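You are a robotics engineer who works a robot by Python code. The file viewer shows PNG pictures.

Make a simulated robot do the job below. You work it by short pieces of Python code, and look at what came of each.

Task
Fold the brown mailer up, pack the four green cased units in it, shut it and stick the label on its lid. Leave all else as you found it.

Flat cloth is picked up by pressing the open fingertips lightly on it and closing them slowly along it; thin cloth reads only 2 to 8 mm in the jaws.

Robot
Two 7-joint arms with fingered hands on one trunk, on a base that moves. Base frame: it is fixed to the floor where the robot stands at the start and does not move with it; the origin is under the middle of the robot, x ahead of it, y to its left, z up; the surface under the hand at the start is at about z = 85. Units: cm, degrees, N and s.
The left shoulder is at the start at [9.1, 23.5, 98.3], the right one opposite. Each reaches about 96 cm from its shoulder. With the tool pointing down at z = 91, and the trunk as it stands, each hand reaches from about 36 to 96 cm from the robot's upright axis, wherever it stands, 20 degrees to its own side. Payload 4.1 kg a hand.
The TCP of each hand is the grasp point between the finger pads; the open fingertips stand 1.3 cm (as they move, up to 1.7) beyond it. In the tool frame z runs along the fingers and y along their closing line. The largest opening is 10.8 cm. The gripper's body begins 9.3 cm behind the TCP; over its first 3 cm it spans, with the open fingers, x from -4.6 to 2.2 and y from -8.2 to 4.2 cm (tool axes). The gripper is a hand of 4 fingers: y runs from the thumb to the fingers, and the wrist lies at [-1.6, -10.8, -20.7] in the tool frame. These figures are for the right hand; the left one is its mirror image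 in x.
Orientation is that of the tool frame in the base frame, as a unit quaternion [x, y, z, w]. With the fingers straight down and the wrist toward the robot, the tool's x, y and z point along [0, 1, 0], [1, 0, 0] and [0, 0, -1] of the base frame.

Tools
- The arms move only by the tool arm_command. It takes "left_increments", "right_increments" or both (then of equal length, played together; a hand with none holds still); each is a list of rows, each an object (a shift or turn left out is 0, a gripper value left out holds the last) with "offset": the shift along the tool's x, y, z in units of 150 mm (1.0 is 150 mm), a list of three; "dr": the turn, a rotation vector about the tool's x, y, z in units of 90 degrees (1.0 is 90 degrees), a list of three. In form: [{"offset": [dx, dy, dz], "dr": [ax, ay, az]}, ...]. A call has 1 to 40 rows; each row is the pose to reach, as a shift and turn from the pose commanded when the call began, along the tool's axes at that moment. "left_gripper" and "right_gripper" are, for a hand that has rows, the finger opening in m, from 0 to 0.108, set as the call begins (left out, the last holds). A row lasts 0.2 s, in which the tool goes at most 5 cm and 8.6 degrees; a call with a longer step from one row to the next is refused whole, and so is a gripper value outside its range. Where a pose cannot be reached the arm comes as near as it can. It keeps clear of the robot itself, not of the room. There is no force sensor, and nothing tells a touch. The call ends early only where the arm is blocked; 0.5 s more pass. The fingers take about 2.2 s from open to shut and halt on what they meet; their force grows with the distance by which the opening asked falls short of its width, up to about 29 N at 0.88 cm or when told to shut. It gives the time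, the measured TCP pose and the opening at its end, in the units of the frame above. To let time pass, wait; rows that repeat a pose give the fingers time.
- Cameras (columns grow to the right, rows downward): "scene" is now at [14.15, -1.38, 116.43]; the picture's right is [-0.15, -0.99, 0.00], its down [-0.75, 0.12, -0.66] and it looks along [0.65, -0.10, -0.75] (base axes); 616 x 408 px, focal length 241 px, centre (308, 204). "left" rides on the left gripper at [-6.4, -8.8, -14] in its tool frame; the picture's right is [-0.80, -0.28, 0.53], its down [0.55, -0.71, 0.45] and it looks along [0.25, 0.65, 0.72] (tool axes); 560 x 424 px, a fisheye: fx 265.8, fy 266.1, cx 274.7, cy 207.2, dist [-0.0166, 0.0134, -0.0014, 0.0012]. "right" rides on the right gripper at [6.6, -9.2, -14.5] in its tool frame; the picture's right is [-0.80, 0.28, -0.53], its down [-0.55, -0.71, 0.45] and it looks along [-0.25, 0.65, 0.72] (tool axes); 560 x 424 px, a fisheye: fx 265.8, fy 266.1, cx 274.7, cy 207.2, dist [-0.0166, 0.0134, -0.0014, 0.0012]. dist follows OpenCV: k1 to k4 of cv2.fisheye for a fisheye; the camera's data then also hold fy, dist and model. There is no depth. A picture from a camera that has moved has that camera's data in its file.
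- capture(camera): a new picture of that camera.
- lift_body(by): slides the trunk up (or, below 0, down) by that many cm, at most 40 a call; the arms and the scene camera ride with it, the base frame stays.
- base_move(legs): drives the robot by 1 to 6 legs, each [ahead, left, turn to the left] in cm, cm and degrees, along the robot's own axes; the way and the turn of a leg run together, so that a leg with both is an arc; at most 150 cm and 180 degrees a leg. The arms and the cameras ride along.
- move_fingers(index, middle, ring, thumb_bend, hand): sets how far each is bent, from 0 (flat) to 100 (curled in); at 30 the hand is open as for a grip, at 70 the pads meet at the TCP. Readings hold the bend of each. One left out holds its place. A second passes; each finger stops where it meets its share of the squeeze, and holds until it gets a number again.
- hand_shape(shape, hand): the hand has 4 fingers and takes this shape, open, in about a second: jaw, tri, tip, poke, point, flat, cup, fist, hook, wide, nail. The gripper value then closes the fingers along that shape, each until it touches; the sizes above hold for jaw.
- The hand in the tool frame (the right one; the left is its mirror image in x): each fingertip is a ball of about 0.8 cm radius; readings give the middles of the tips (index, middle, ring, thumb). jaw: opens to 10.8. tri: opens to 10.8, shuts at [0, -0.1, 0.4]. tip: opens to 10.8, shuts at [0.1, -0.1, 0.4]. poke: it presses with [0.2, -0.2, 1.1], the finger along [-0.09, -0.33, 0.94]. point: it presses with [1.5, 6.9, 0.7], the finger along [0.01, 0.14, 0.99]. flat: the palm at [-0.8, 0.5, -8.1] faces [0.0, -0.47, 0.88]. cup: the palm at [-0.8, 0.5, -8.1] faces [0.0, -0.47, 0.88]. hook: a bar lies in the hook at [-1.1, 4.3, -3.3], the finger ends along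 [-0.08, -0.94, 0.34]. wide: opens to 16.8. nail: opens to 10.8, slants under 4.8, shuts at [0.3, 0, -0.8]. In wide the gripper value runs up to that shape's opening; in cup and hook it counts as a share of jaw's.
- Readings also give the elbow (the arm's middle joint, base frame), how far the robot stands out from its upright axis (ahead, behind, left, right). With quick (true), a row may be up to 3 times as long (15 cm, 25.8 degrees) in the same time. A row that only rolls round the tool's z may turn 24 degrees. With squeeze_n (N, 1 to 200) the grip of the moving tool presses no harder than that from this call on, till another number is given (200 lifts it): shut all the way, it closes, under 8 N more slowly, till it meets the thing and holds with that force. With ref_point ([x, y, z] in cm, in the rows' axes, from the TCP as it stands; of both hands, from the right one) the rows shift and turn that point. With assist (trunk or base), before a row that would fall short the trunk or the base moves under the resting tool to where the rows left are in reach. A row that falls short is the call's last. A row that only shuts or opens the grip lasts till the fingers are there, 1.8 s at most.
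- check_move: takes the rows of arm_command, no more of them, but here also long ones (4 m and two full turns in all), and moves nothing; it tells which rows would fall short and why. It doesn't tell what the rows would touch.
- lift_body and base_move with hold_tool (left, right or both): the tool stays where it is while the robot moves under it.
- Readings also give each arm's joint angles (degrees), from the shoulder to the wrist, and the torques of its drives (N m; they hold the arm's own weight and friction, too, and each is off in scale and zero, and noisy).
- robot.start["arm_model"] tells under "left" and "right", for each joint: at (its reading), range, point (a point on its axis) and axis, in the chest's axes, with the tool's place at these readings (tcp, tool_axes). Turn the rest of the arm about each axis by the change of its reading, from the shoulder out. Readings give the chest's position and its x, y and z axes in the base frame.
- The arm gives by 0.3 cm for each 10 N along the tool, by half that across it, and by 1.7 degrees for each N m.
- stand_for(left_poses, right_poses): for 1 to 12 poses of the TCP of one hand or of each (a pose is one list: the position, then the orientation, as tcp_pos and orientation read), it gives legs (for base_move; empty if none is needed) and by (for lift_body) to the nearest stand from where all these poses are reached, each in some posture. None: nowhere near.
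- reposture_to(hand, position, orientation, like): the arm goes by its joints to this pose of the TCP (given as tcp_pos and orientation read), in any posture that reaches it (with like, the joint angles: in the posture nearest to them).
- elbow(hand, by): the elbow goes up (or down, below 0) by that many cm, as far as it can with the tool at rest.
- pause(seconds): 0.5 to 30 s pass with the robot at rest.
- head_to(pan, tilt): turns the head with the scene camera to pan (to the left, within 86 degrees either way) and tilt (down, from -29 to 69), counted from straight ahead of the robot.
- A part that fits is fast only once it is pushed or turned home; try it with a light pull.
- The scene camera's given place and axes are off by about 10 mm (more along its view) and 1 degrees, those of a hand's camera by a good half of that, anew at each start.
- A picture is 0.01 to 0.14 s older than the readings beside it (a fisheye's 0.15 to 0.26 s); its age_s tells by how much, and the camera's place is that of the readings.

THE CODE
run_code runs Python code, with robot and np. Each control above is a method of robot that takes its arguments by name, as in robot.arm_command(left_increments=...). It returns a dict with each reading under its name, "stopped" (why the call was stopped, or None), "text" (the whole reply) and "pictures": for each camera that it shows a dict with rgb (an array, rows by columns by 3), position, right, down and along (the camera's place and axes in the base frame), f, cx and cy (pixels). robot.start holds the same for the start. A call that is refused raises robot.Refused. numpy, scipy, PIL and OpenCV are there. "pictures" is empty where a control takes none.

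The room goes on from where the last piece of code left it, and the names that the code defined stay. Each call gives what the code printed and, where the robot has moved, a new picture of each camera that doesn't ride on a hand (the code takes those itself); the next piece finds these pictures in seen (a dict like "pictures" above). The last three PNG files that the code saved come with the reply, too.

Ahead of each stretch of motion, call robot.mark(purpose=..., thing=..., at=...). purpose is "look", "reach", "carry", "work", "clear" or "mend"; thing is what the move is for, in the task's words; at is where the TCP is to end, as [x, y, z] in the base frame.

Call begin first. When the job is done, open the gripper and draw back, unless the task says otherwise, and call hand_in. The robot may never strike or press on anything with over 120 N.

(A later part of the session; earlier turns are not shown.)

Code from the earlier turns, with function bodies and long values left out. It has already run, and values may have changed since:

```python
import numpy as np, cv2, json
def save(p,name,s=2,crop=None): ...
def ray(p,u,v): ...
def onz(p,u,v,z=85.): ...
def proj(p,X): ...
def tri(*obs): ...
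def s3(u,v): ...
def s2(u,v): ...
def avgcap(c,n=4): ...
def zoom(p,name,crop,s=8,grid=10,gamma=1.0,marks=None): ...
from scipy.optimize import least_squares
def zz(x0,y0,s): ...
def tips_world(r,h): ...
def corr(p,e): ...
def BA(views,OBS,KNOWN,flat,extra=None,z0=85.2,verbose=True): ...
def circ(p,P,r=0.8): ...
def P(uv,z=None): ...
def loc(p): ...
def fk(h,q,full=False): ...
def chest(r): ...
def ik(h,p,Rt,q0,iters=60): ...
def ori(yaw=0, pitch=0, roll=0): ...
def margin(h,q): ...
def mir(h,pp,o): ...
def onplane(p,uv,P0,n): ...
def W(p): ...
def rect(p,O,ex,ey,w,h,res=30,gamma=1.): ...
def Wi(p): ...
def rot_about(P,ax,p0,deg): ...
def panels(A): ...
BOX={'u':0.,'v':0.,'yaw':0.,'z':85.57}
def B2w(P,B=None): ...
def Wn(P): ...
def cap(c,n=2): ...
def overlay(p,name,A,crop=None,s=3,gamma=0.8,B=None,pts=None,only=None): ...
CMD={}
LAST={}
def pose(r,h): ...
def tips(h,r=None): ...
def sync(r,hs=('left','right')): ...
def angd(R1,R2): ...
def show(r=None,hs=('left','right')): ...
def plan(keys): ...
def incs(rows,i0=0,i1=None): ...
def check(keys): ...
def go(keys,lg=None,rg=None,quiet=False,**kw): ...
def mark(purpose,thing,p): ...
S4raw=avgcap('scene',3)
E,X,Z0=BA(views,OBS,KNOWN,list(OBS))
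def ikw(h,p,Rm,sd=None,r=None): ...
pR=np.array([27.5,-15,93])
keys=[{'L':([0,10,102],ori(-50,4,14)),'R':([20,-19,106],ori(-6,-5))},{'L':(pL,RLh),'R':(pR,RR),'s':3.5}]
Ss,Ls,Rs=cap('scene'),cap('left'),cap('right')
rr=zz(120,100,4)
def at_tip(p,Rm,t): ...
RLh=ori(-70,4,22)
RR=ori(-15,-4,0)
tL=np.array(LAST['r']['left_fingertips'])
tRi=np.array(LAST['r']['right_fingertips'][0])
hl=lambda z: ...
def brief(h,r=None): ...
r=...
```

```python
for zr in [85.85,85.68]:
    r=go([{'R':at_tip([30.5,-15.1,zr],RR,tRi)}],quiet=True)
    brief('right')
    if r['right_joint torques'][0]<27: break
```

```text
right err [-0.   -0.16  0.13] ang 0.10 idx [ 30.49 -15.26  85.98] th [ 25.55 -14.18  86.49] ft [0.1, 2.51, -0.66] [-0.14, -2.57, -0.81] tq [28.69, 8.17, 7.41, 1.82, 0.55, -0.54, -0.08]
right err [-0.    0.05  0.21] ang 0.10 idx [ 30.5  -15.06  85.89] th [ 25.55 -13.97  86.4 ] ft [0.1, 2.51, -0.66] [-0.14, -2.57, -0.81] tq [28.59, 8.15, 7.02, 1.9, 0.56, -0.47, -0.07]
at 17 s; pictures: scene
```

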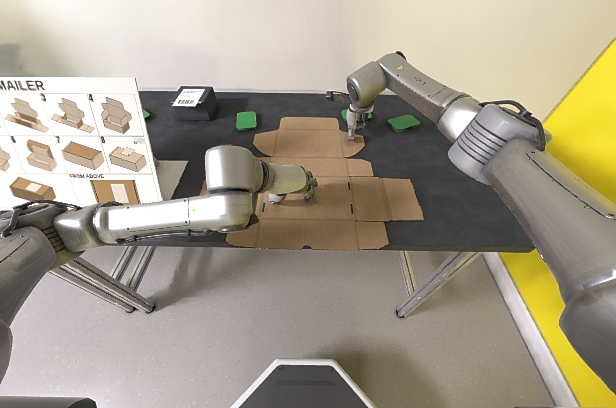

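```python
r=go([{'R':at_tip([30.5,-15.1,85.48],RR,tRi)}],quiet=True);brief('right')
Rs=cap('right',3)
overlay(Rs,'c.png',{},(200,170,380,350),7,pts=tips('right'))
```

```text
right err [-0.03  0.04  0.36] ang 0.15 idx [ 30.48 -15.08  85.93] th [ 25.62 -13.91  86.43] ft [0.08, 2.52, -0.74] [-0.05, -2.5, -0.9] tq [25.94, 7.65, 6.23, 1.48, 0.57, -0.13, -0.12]
at 18 s; pictures: scene, c.png
```

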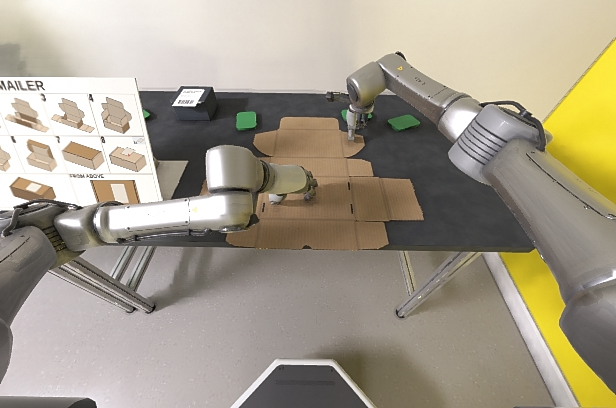

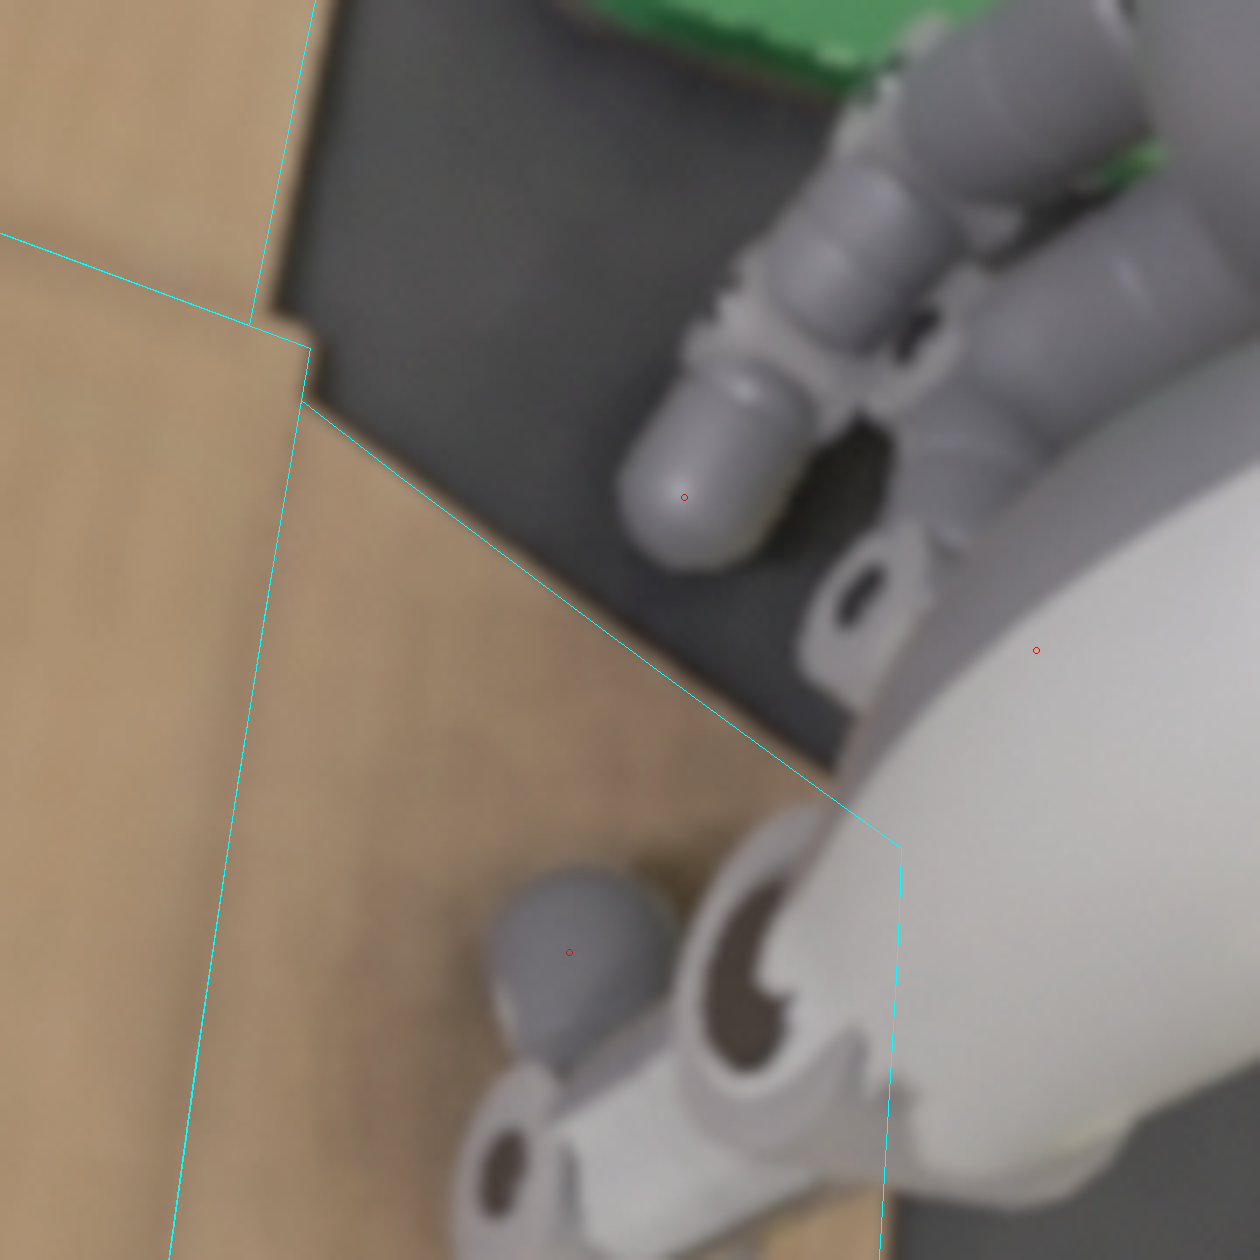

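```python
RR=ori(-18,-8,0)
nrm=np.array([0.935,-0.353,0]);t0=np.array([30.5,-15.1,85.58])
mark('work','brown mailer: lid flap',[26.5,-14,87])
r=go([{'R':at_tip(t0,RR,tRi)},{'R':at_tip(t0-nrm*1.3,RR,tRi),'s':0.35},{'n':1}],quiet=True);brief('right');brief('left')
Rs=cap('right',2);overlay(Rs,'b.png',{},(200,170,380,350),6,pts=tips('right'))
r=go([{'R':at_tip(t0-nrm*1.45+[0,0,1.6],RR,tRi),'s':0.5}],quiet=True);brief('right')
Rs=cap('right',2);overlay(Rs,'c.png',{},(60,100,380,400),4,pts=tips('right'))
```

```text
right err [-0.08  0.12  0.26] ang 0.51 idx [ 29.39 -14.64  85.85] th [ 24.35 -13.17  86.64] ft [0.04, 2.72, -0.67] [-0.11, -2.58, -0.77] tq [26.73, 6.58, 6.62, 1.21, 0.89, 0.26, -0.23]
left err [-0.05  0.08  0.48] ang 0.29 idx [-1.31  0.37 86.22] th [-2.87  7.75 86.41] ft [-0.81, 3.69, 0.49] [0.41, -3.75, 0.26] tq [13.09, 6.49, 4.99, 2.02, 0.05, -0.28, 0.05]
right err [ 0.11 -0.04  0.08] ang 0.52 idx [ 29.43 -14.76  87.26] th [ 24.4  -13.26  88.06] ft [0.04, 2.72, -0.67] [-0.11, -2.58, -0.77] tq [29.04, 5.03, 7.62, 2.84, 1.67, 0.0, -0.19]
at 21 s; pictures: scene, b.png, c.png
```

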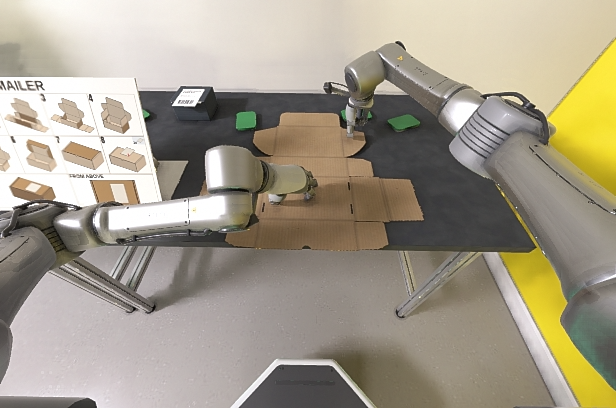

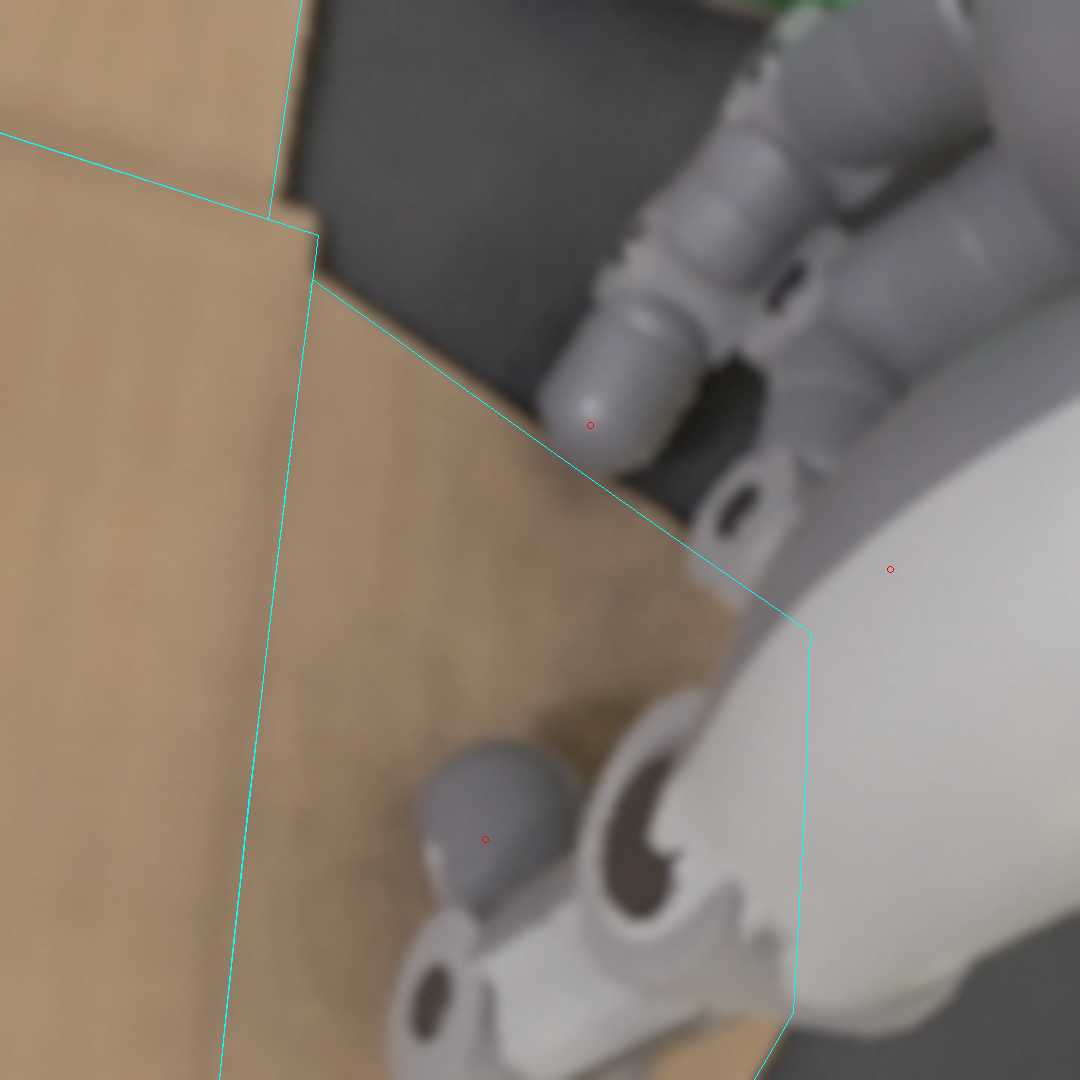

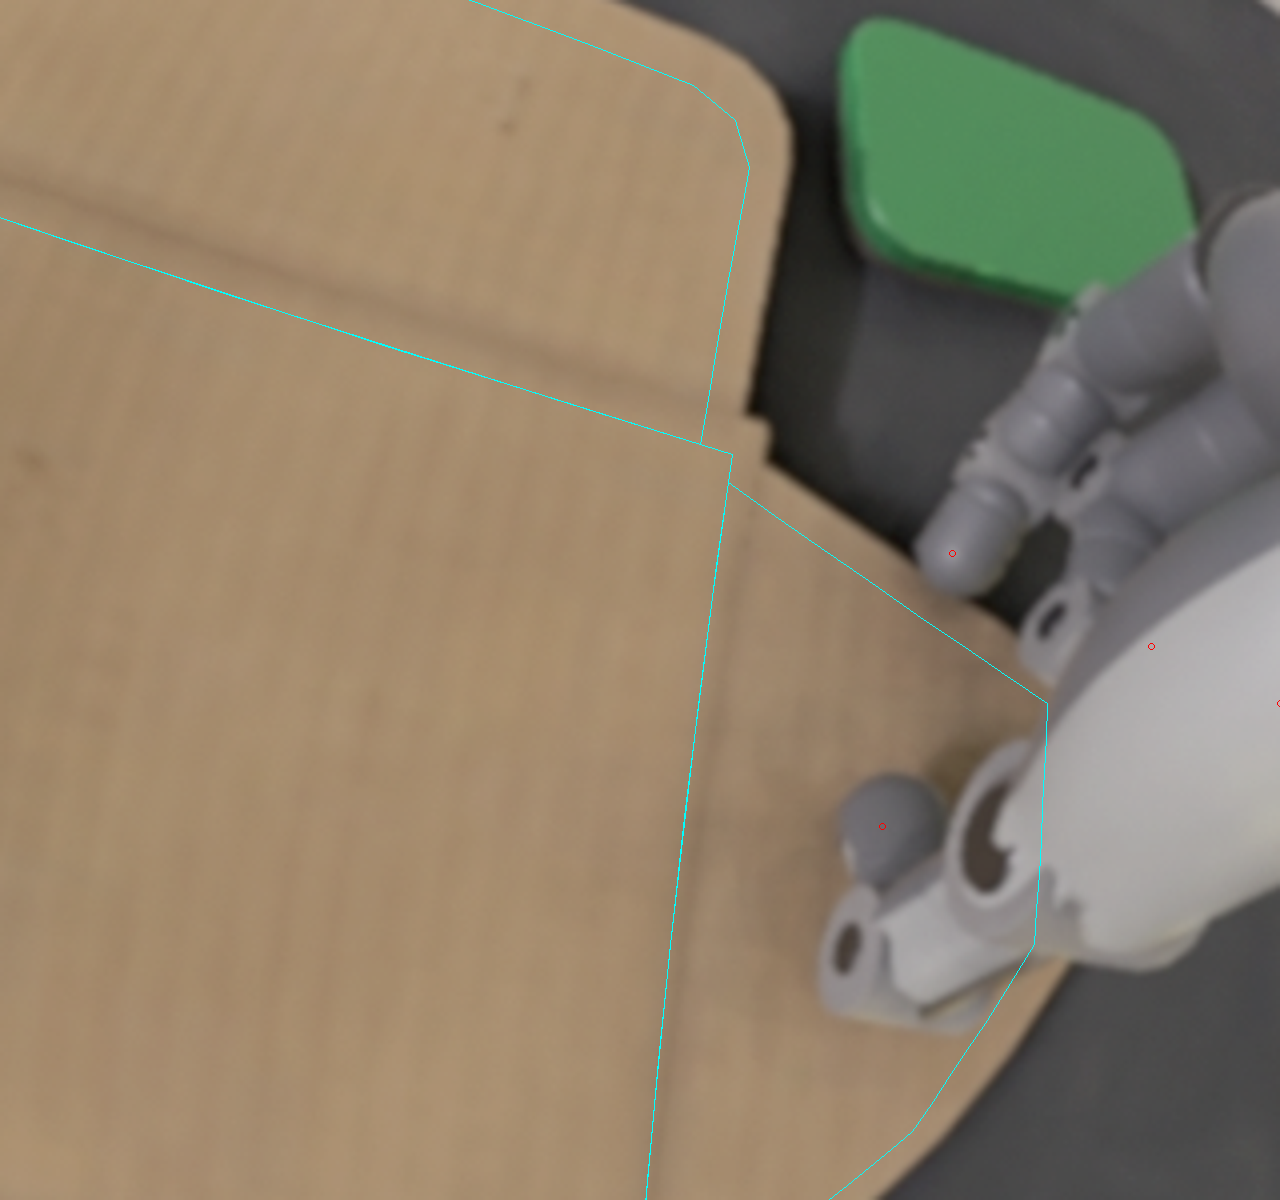

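```python
def arcB(th,r,v,off=(0.35,0.45)):
    t=np.radians(th);return np.array([7.75+r*np.cos(t)+off[0],v,85.4+r*np.sin(t)+off[1]])
tRi2=np.array([0.07,2.62,-0.67])
mark('work','brown mailer: back wall',arcB(18,21.1,-14.7)-[2.4,0,0])
r=go([{'R':at_tip(arcB(th,21.15,-14.7),RR,tRi2)} for th in [7,10.5,14,18]],quiet=True);brief('right');brief('left')
Ss,Ls,Rs=cap('scene'),cap('left'),cap('right')
A={'B':18}
overlay(Ss,'a.png',A,(220,70,400,220),7)
overlay(Ls,'b.png',A,(120,100,330,424),4)
overlay(Rs,'c.png',A,None,2.5)
```

```text
right err [-0.09  0.43  0.15] ang 0.36 idx [ 28.   -14.15  92.57] th [ 23.18 -12.85  93.35] ft [0.14, 2.46, -0.67] [-0.11, -2.58, -0.77] tq [28.96, 8.32, 8.35, 1.06, 0.61, -0.43, -0.14]
left err [-0.05  0.09  0.46] ang 0.37 idx [-1.3   0.27 86.25] th [-3.01  7.86 86.32] ft [-0.83, 3.8, 0.43] [0.3, -3.89, 0.29] tq [12.64, 6.44, 4.66, 1.84, 0.1, -0.21, 0.13]
at 22 s; pictures: scene, a.png, b.png, c.png
```

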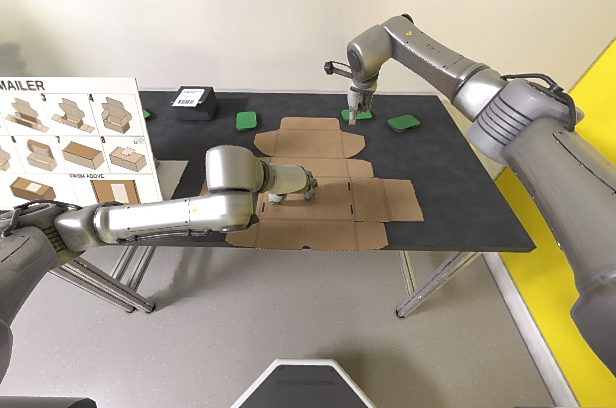

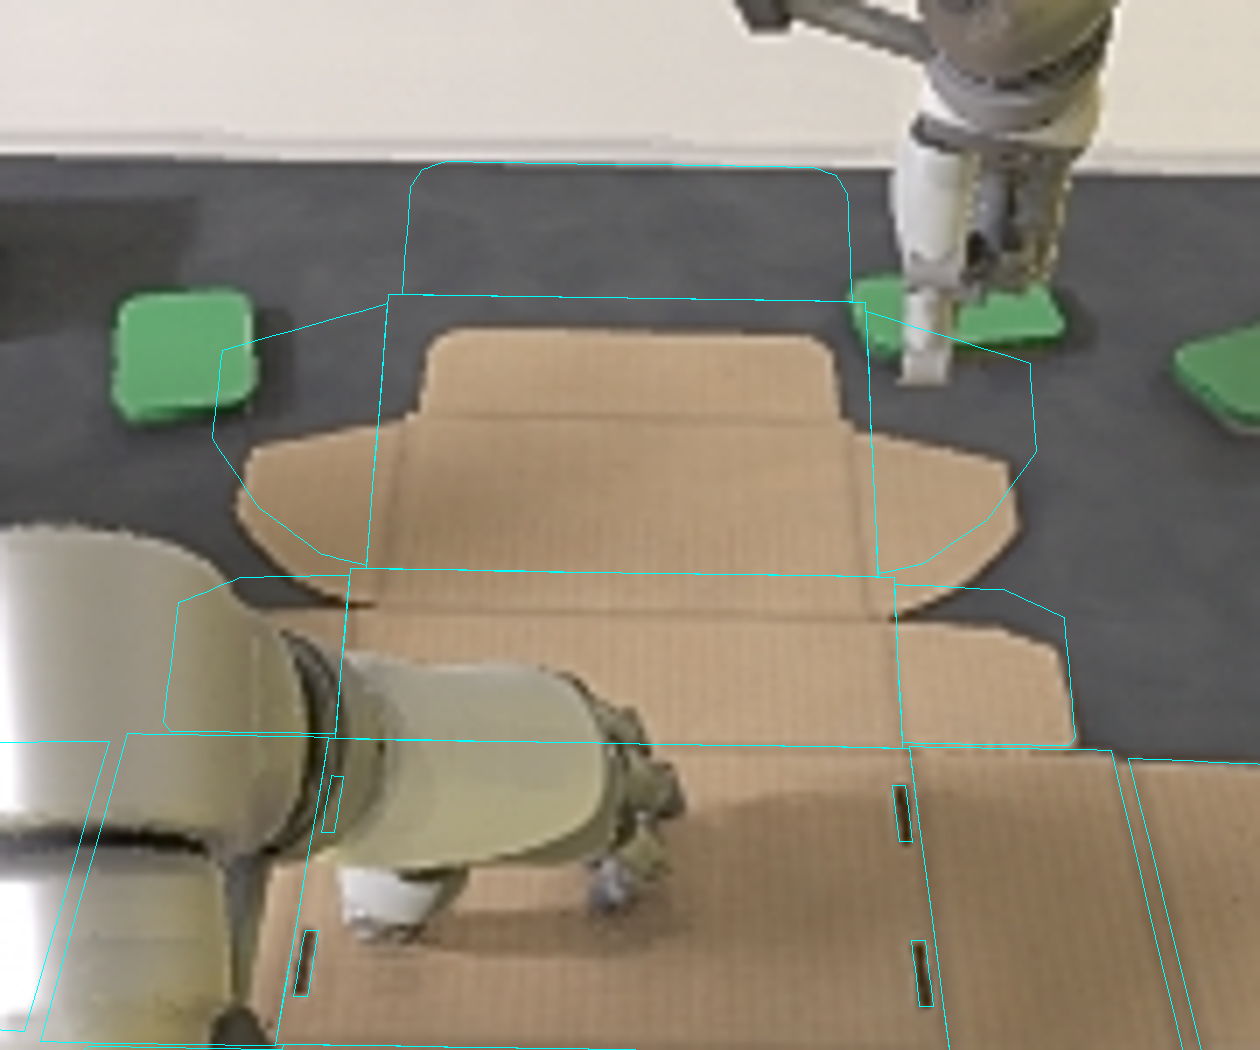

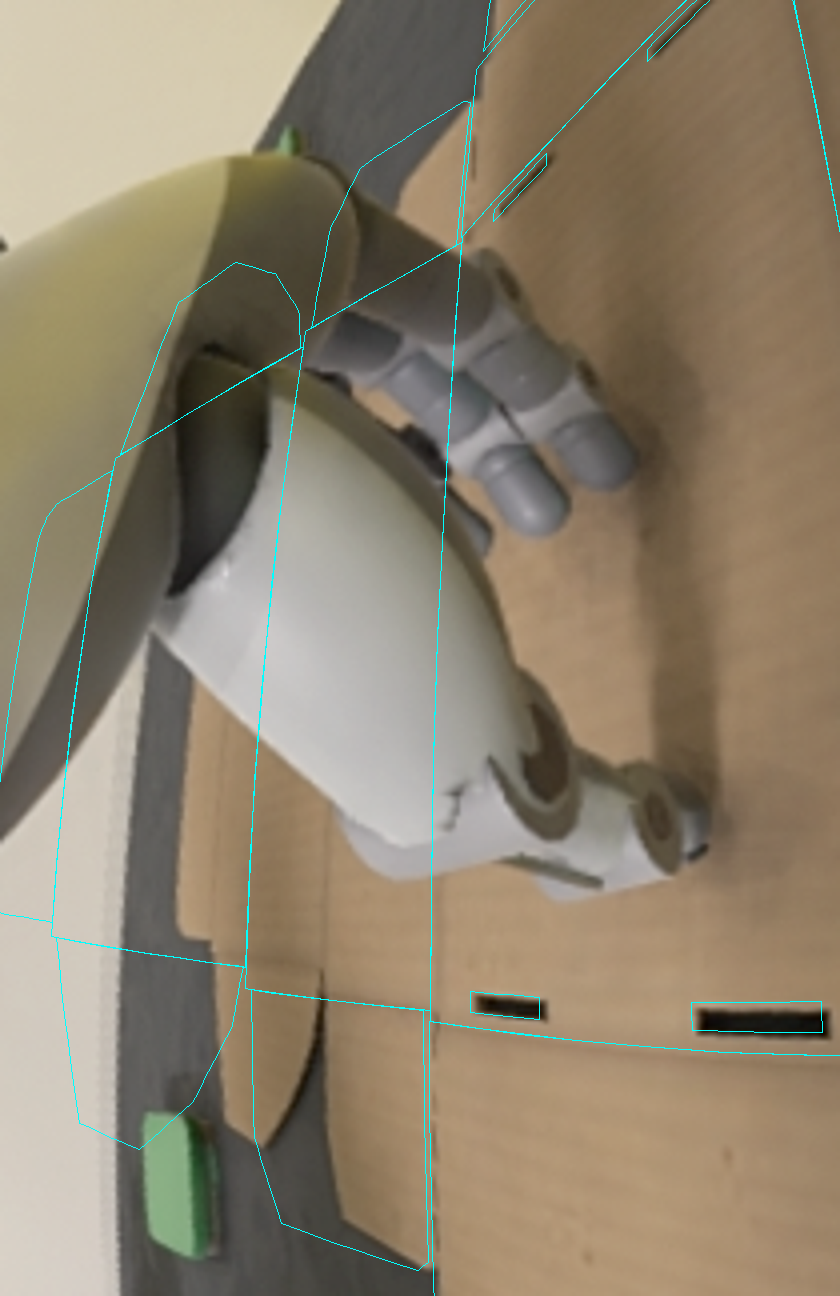

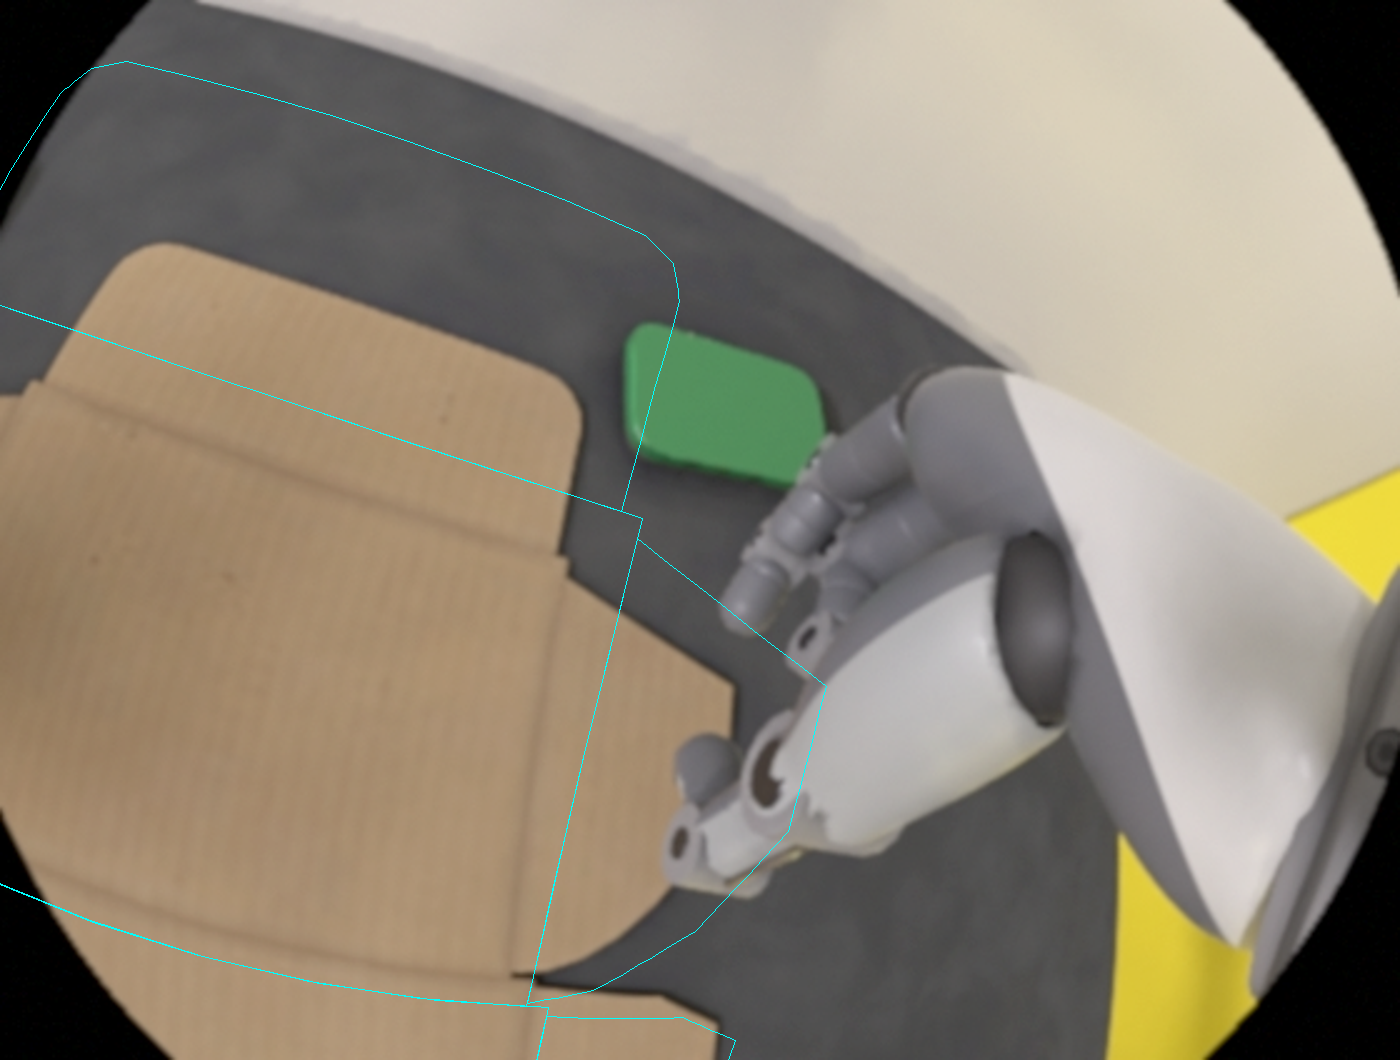

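```python
from scipy.ndimage import map_coordinates,gaussian_filter
# free (silhouette) edges of each panel, by vertex index
FREE={'F':[1],'eFL':[2,3,4],'eFR':[2,3,4],'eBL':[2,3,4],'eBR':[2,3,4],'dL':[1,2,3,4],'dR':[1,2,3,4],'tuck':[0,3,6],'IL':[0,1,2],'IR':[0,1,2]}
def brown(p):
    a=p['rgb'].astype(float);return gaussian_filter(a[...,0]-a[...,2]-1.2*np.maximum(0,a[...,1]-0.93*a[...,0]),0.6)
def samples(A,B,edges,step=0.7):
    Pn=panels(A);out=[];inn=[]
    for k,ids in edges.items():
        Pl=Pn[k];c=Pl.mean(0)
        for i in ids:
            a,b=Pl[i],Pl[(i+1)%len(Pl)];n=max(2,int(round(np.linalg.norm(b-a)/step+0.123)))
            t=(b-a)/np.linalg.norm(b-a);m=(c-a)-((c-a)@t)*t;m/=np.linalg.norm(m)
            for f in (np.arange(n)+.5)/n:
                x=a+(b-a)*(0.06+0.88*f);out.append([x,x+0.2*t,x+0.2*m*(-1 if k.startswith('slot') else 1)])
    o=np.array(out);return Wn(B2w(o.reshape(-1,3),B)).reshape(-1,3,3)
def fit(pp,A,B,free,edges,rng=(6,4,2.5),thr=3.0,verbose=True):
    A=dict(A);B=dict(B);Bs=[brown(p) for p in pp]
    def setp(x):
        a=dict(A);b=dict(B)
        for k,val in zip(free,x): (b if k in B else a)[k]=val
        return a,b
    x=np.array([B[k] if k in B else A.get(k,0.) for k in free],float);x00=x.copy()
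    sg=np.array([3. if k in('u','v','z') else 40. for k in free])
    for R_ in rng:
        a,b=setp(x);Sm=samples(a,b,edges);obs=[]
        for p,Bi in zip(pp,Bs):
            uv=proj(p,Sm.reshape(-1,3)).reshape(-1,3,2);t=uv[:,1]-uv[:,0];t/=np.linalg.norm(t,axis=1)[:,None]
            n=np.c_[-t[:,1],t[:,0]];n*=np.sign(((uv[:,2]-uv[:,0])*n).sum(1))[:,None]
            k_=R_*(1.8 if p.get('model') else 1);ss=np.arange(-k_,k_+.01,0.25)
            Q=uv[:,0][:,None]+n[:,None]*ss[None,:,None]
            val=map_coordinates(Bi,[Q[...,1],Q[...,0]],order=1,mode='nearest');g=np.gradient(val,0.25,axis=1)
            g=gaussian_filter(g,(0,2));j=g.argmax(1);ok=(g.max(1)>thr)&(j>0)&(j<len(ss)-1)
            H,Wd=Bi.shape;ok&=(uv[:,0,0]>3)&(uv[:,0,0]<Wd-3)&(uv[:,0,1]>3)&(uv[:,0,1]<H-3)&((Sm[:,0]-p['position'])@p['along']>0)
            if p.get('model'): ok&=np.hypot(uv[:,0,0]-p['cx'],uv[:,0,1]-p['cy'])<275
            obs.append((p,ok,Q[np.arange(len(j)),j],n))
        def res(x):
            a,b=setp(x);Sm=samples(a,b,edges)[:,0]
            return np.concatenate([((proj(p,Sm[ok])-q[ok])*n[ok]).sum(1)/(2. if p.get('model') else 1) for p,ok,q,n in obs]+[(x-x00)/sg])
        s=least_squares(res,x,loss='cauchy',f_scale=0.5);x=s.x
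    a,b=setp(x)
    if verbose: print({k:round(float(v),2) for k,v in zip(free,x)},'n',[int(o[1].sum()) for o in obs],'med',round(float(np.median(np.abs(s.fun))),2))
    return a,b
ed={k:v for k,v in FREE.items()};ed['dL']=[3,4];ed['dR']=[3,4]
fit([corr(S4raw,E['scene'])],{},BOX,['u','v','yaw'],ed)
fit([Ss],{},BOX,['u','v','yaw'],ed)
fit([Rs],{},BOX,['u','v','yaw'],ed)
fit([Ls],{},BOX,['u','v','yaw'],ed)
fit([Ss,Rs],{},BOX,['u','v','yaw','B','lid','dR'],ed)
rr=zz(0,0,2.5)
print([Wi(onz(Rs,*rr(*p),85.52)) for p in [(567,577),(733,688)]])
```

```text
{'u': -0.06, 'v': -0.0, 'yaw': 0.02} n [273] med 0.49
{'u': -0.15, 'v': -0.07, 'yaw': -0.37} n [227] med 0.28
{'u': -0.17, 'v': -0.52, 'yaw': 0.1} n [70] med 0.13
{'u': -0.2, 'v': 0.11, 'yaw': -0.56} n [157] med 0.24
{'u': -0.18, 'v': -0.07, 'yaw': -0.29, 'B': 2.28, 'lid': -2.91, 'dR': 1.6} n [230, 69] med 0.25
[array([ 30.26, -11.38,  85.52]), array([ 27.51, -18.83,  85.52])]
at 22 s; pictures: none, as the robot has not moved
```

```python
BOX.update(u=-0.12,v=-0.07,yaw=-0.38)
RR=ori(-18,-6.5,0)
e0=np.array([28.97,-14.85,85.58])
def arcL(th,r,v,off=(0.37,0.45)):
    t=np.radians(th);return np.array([15.8+r*np.cos(t)+off[0],v,85.4+r*np.sin(t)+off[1]])
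mark('mend','brown mailer: lid flap',[26,-14,89.5])
r=go([{'R':at_tip(e0+nrm*1.35+[0,0,1.2],RR,tRi),'s':2.5},{'R':at_tip(e0+nrm*1.35,RR,tRi),'s':0.6},{'R':at_tip(e0+nrm*0.1,RR,tRi),'s':0.4},{'n':1}],quiet=True);brief('right')
r=go([{'R':at_tip(arcL(th,12.85,-14.85),RR,tRi)} for th in [2,5,9,13,17]],quiet=True);brief('right');brief('left')
Ss,Rs=cap('scene'),cap('right')
A={'B':0,'lid':17}
overlay(Ss,'a.png',A,(220,70,400,220),7)
overlay(Rs,'c.png',A,None,2.5)
```

```text
right err [-0.22 -0.01  0.33] ang 0.04 idx [ 29.02 -14.97  85.87] th [ 24.05 -13.53  86.59] ft [0.08, 2.7, -0.64] [-0.08, -2.52, -0.77] tq [26.35, 6.89, 6.8, 1.37, 0.96, 0.14, -0.24]
right err [-0.11 -0.26  0.05] ang 0.11 idx [ 28.41 -15.15  89.71] th [ 23.56 -13.73  90.34] ft [0.08, 2.57, -0.72] [-0.08, -2.52, -0.77] tq [28.58, 5.13, 8.25, 3.07, 1.78, 0.08, -0.13]
left err [-0.07  0.04  0.51] ang 0.21 idx [-1.37  0.3  86.19] th [-3.03  7.81 86.35] ft [-0.88, 3.71, 0.54] [0.3, -3.89, 0.29] tq [11.78, 7.11, 5.25, 0.84, 0.02, -0.24, 0.02]
at 26 s; pictures: scene, a.png, c.png
```

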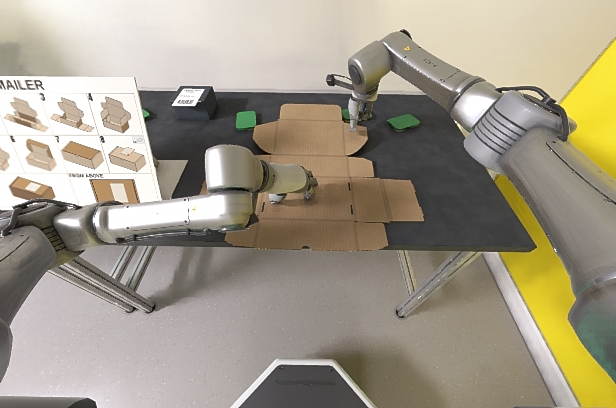

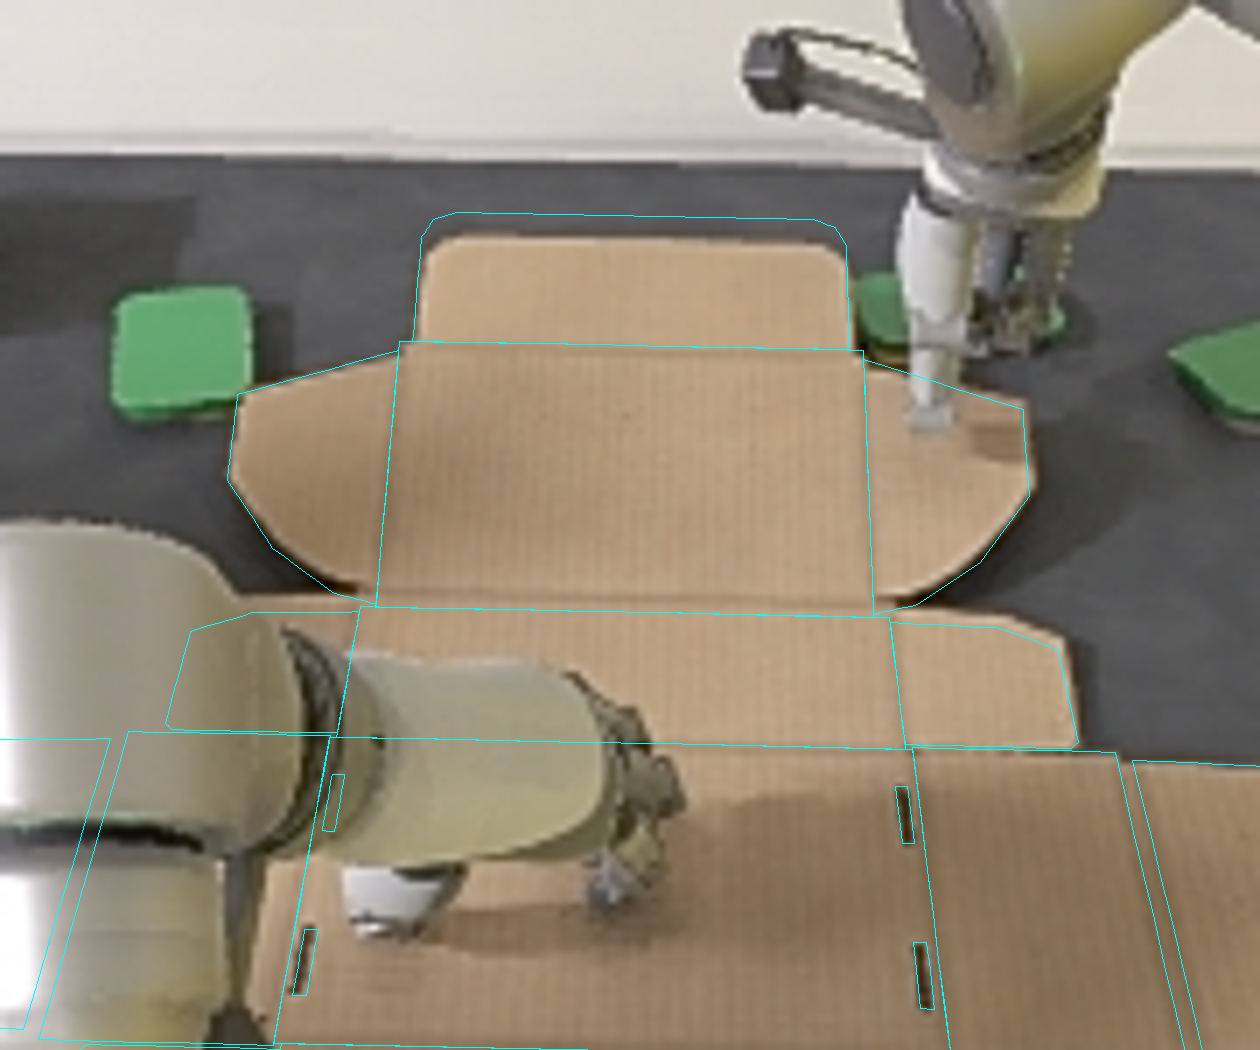

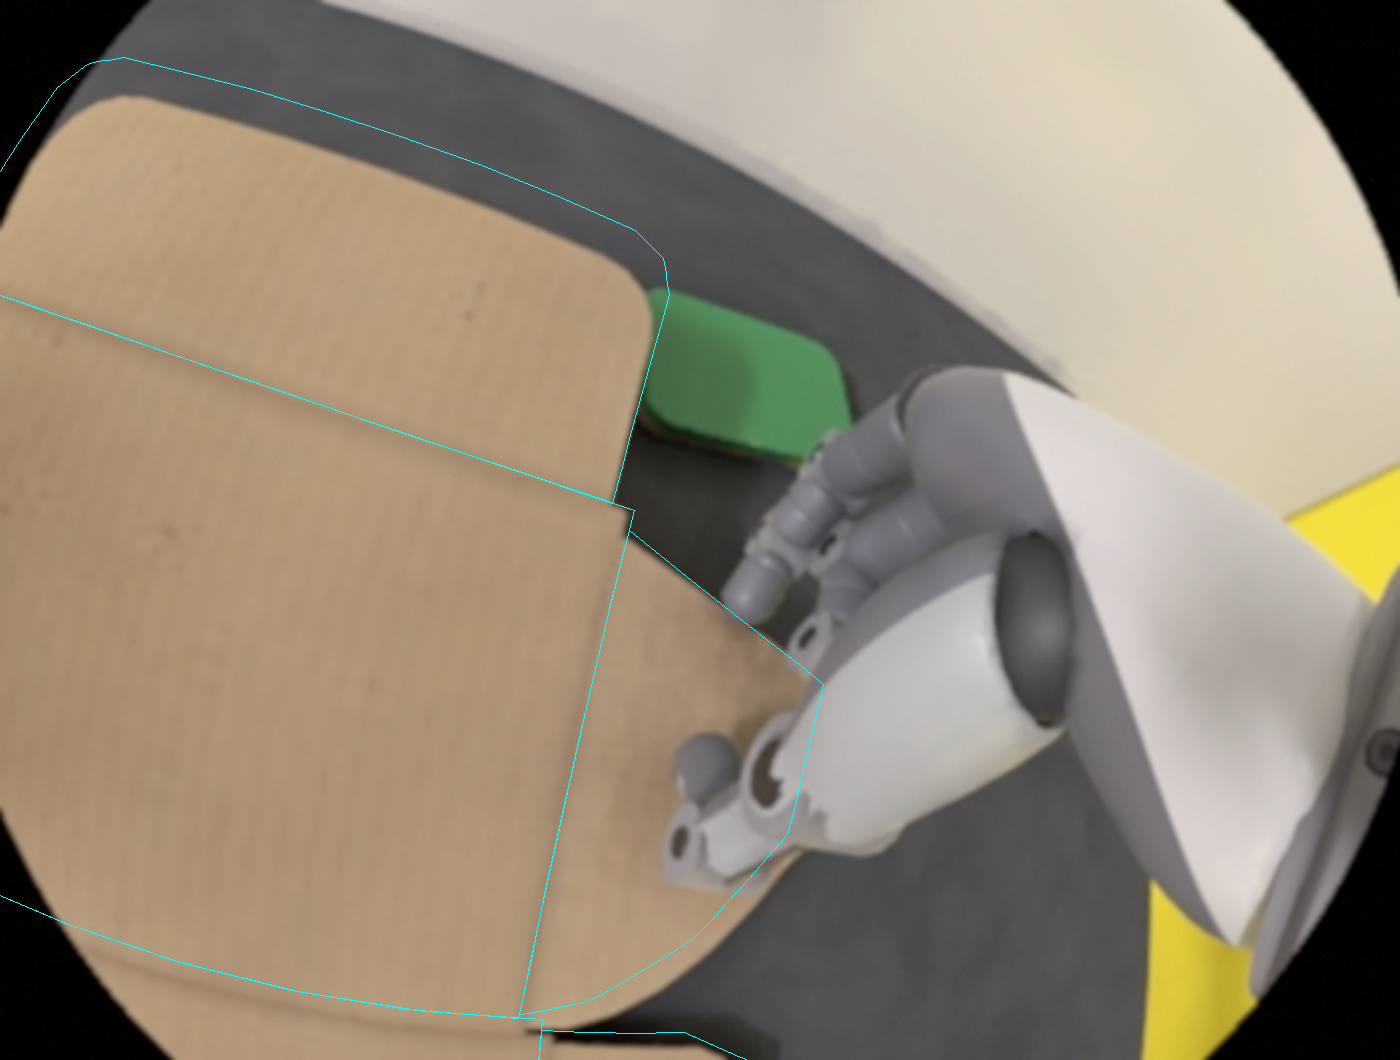

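```python
A,B_=fit([Ss,Rs],{'B':4,'lid':8,'dR':6},BOX,['u','v','yaw','B','lid','dR','dL','tuck'],ed)
mark('work','brown mailer: lid and back wall',[23,-14,94])
r=go([{'R':at_tip(arcL(th,12.85,-14.85),RR,tRi)} for th in [22,28,34,40]],quiet=True);brief('right');brief('left')
Ss,Rs=cap('scene'),cap('right')
A,B_=fit([Ss,Rs],{'B':5,'lid':28,'dR':15,'tuck':-1},B_,['u','v','yaw','B','lid','dR','dL','tuck'],ed,rng=(10,7,4,2.5))
overlay(Ss,'a.png',A,(220,50,400,220),7,B=B_)
overlay(Rs,'c.png',A,None,2.5,B=B_)
```

```text
{'u': -0.27, 'v': -0.07, 'yaw': -0.73, 'B': 7.72, 'lid': 3.27, 'dR': 3.08, 'dL': 2.27, 'tuck': -3.53} n [224, 51] med 0.25
right err [-0.19  0.09  0.04] ang 0.15 idx [ 25.87 -14.76  94.26] th [ 21.05 -13.33  94.87] ft [0.12, 2.53, -0.78] [-0.02, -2.53, -0.8] tq [27.8, 7.72, 8.99, 1.25, 0.41, -0.47, -0.06]
left err [-0.05  0.06  0.48] ang 0.28 idx [-1.33  0.34 86.28] th [-2.76  7.62 86.35] ft [-0.83, 3.7, 0.42] [0.46, -3.61, 0.35] tq [12.19, 6.58, 4.88, 1.94, -0.05, -0.1, 0.0]
{'u': -0.34, 'v': -0.06, 'yaw': -0.94, 'B': 1.46, 'lid': 18.74, 'dR': 34.72, 'dL': -17.15, 'tuck': -31.19} n [174, 16] med 0.26
at 28 s; pictures: scene, a.png, c.png
```

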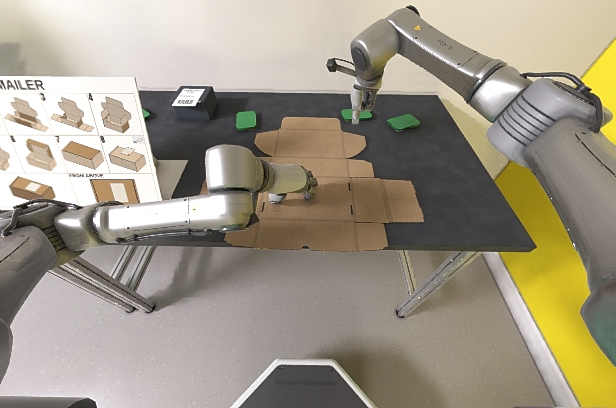

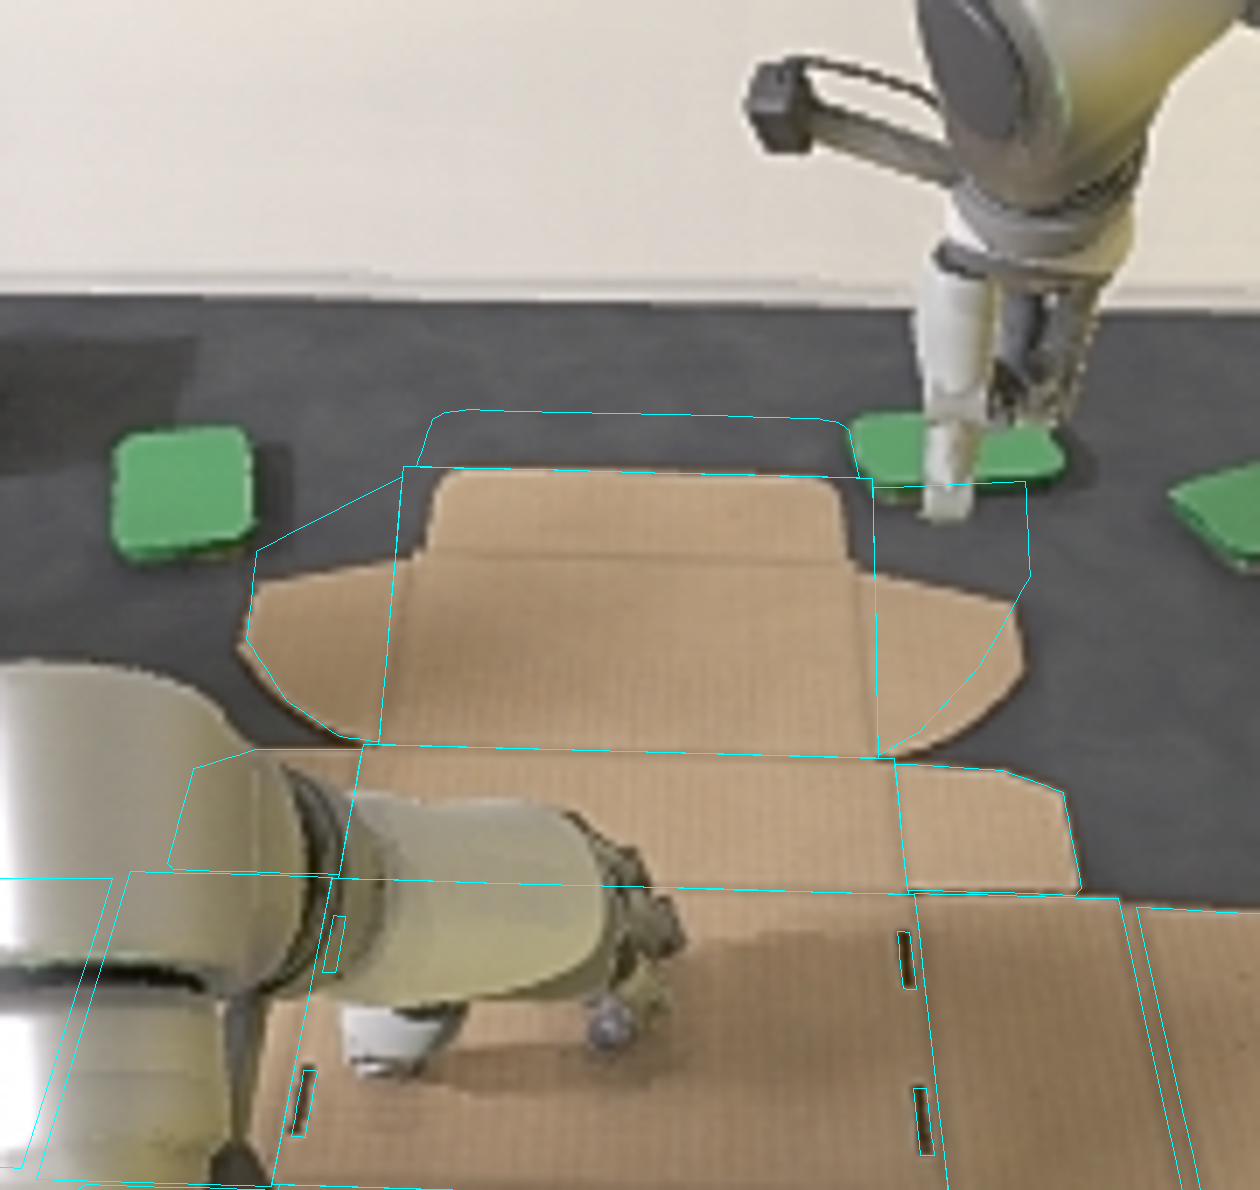

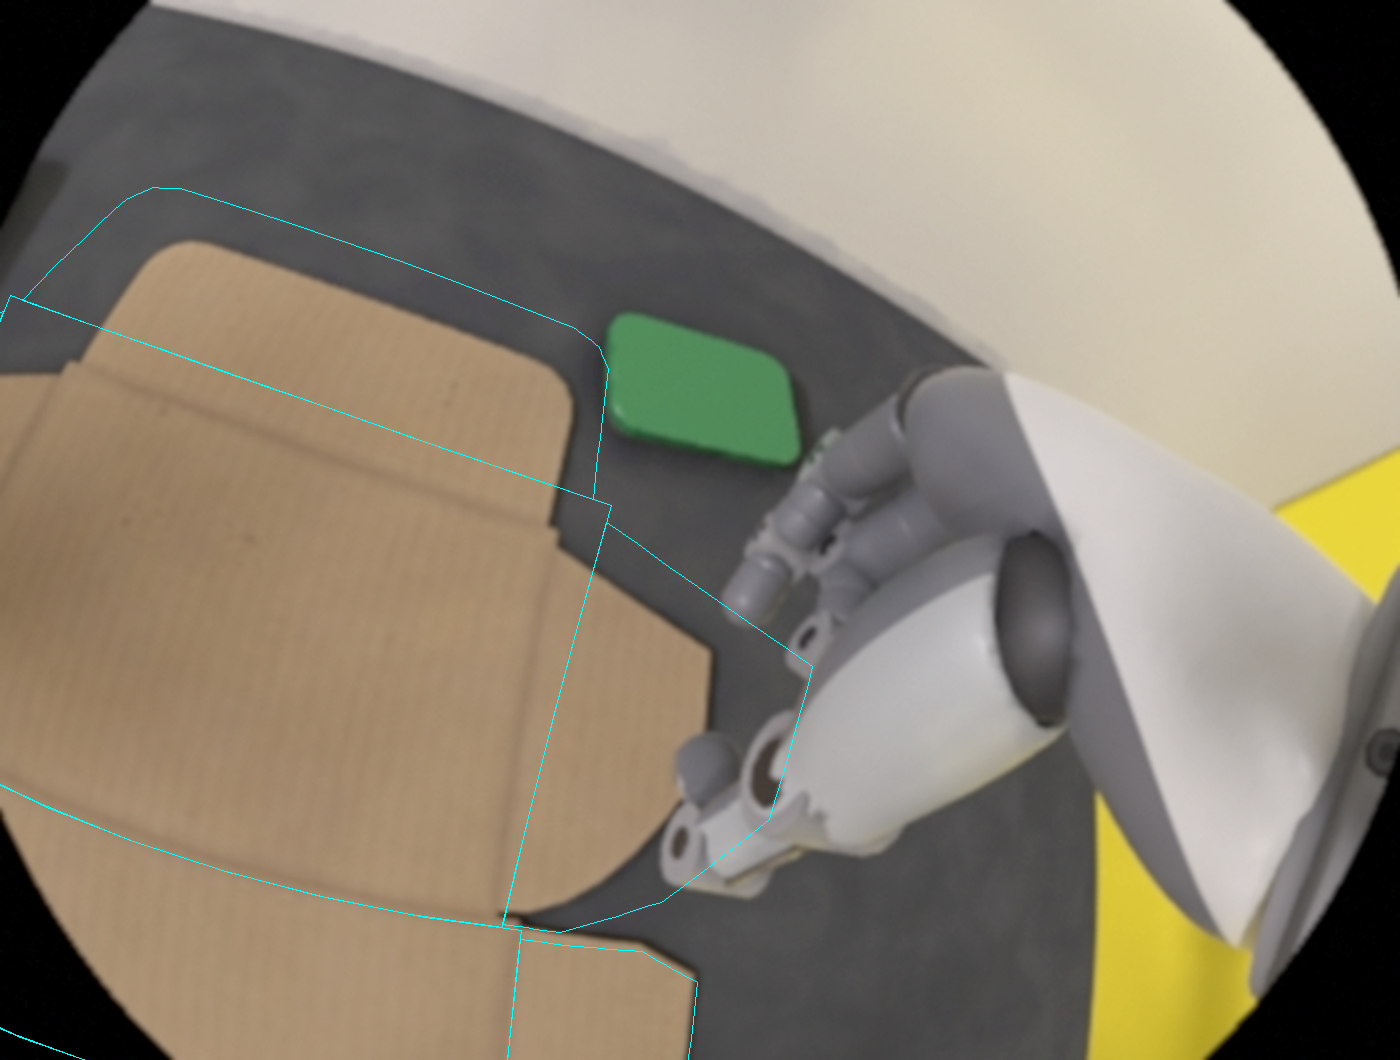

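```python
BOX.update(u=-0.34,v=-0.06,yaw=-0.94)
mark('mend','brown mailer',[-11.5,-2,86.3])
r=robot.base_move(legs=[[-5.5,0,0],[-4,-6,0]])
print(r['text'][:300]);old=CMD['left'];sync(r)
CMD['left']=(CMD['left'][0]*[1,1,0]+[0,0,old[0][2]],CMD['left'][1])
show()
Ss=cap('scene')
B0=dict(BOX);B0['u']-=9.3;B0['v']-=5.8
A,B_=fit([Ss],{},B0,['u','v','yaw'],ed,rng=(8,5,3,2.5))
overlay(Ss,'a.png',{},(160,70,460,290),5,B=B_)
```

```text
time_s: 30.0
left_tcp_pos: [28.03, -4.31, 86.77]
left_orientation: [0.975, 0.108, 0.195, 0.012]
left_finger_gap: 5.27
left_shape: jaw
left_bend: [50.0, 49.0, 48.0, 53.0]
left_fingertips: [[-0.74, 3.48, 0.48], [1.03, 3.62, 0.36], [2.75, 3.99, -0.06], [0.25, -2.79, 0.19]]
left_joint angles: [45.2, 44.
t 30.0 stopped None
left jaw p [-11.44  -2.05  86.77] err [0.   0.   0.51] ang 0.0 gap 5.27 bend [50.0, 49.0, 48.0, 53.0]
   tips [[-10.71, -5.53, 86.28], [-9.18, -5.07, 87.06], [-7.73, -4.87, 88.12], [-12.1, 0.66, 86.51]] 
   q [45.2, 44.5, -63.0, 131.1, 28.6, -65.3, 15.3] tq [11.34, 7.11, 3.95, 2.04, 0.09, -0.54, 0.11] elbow [-32.  39.  99.]
right nail p [ 13.89 -20.25  93.76] err [0. 0. 0.] ang 0.0 gap 3.36 bend [64.0, 93.0, 95.0, 28.0]
   tips [[16.41, -20.94, 94.25], [13.81, -21.22, 98.86], [13.02, -22.79, 99.83], [11.58, -19.52, 94.84]] 
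   q [76.7, 35.2, -55.4, 57.9, -127.7, 79.4, -126.7] tq [28.35, 8.03, 9.36, 1.09, 0.48, -0.4, -0.04] elbow [-21. -40. 115.]
{'u': -7.48, 'v': -6.02, 'yaw': -4.58} n [32] med 0.38
at 30 s; pictures: scene, a.png
```

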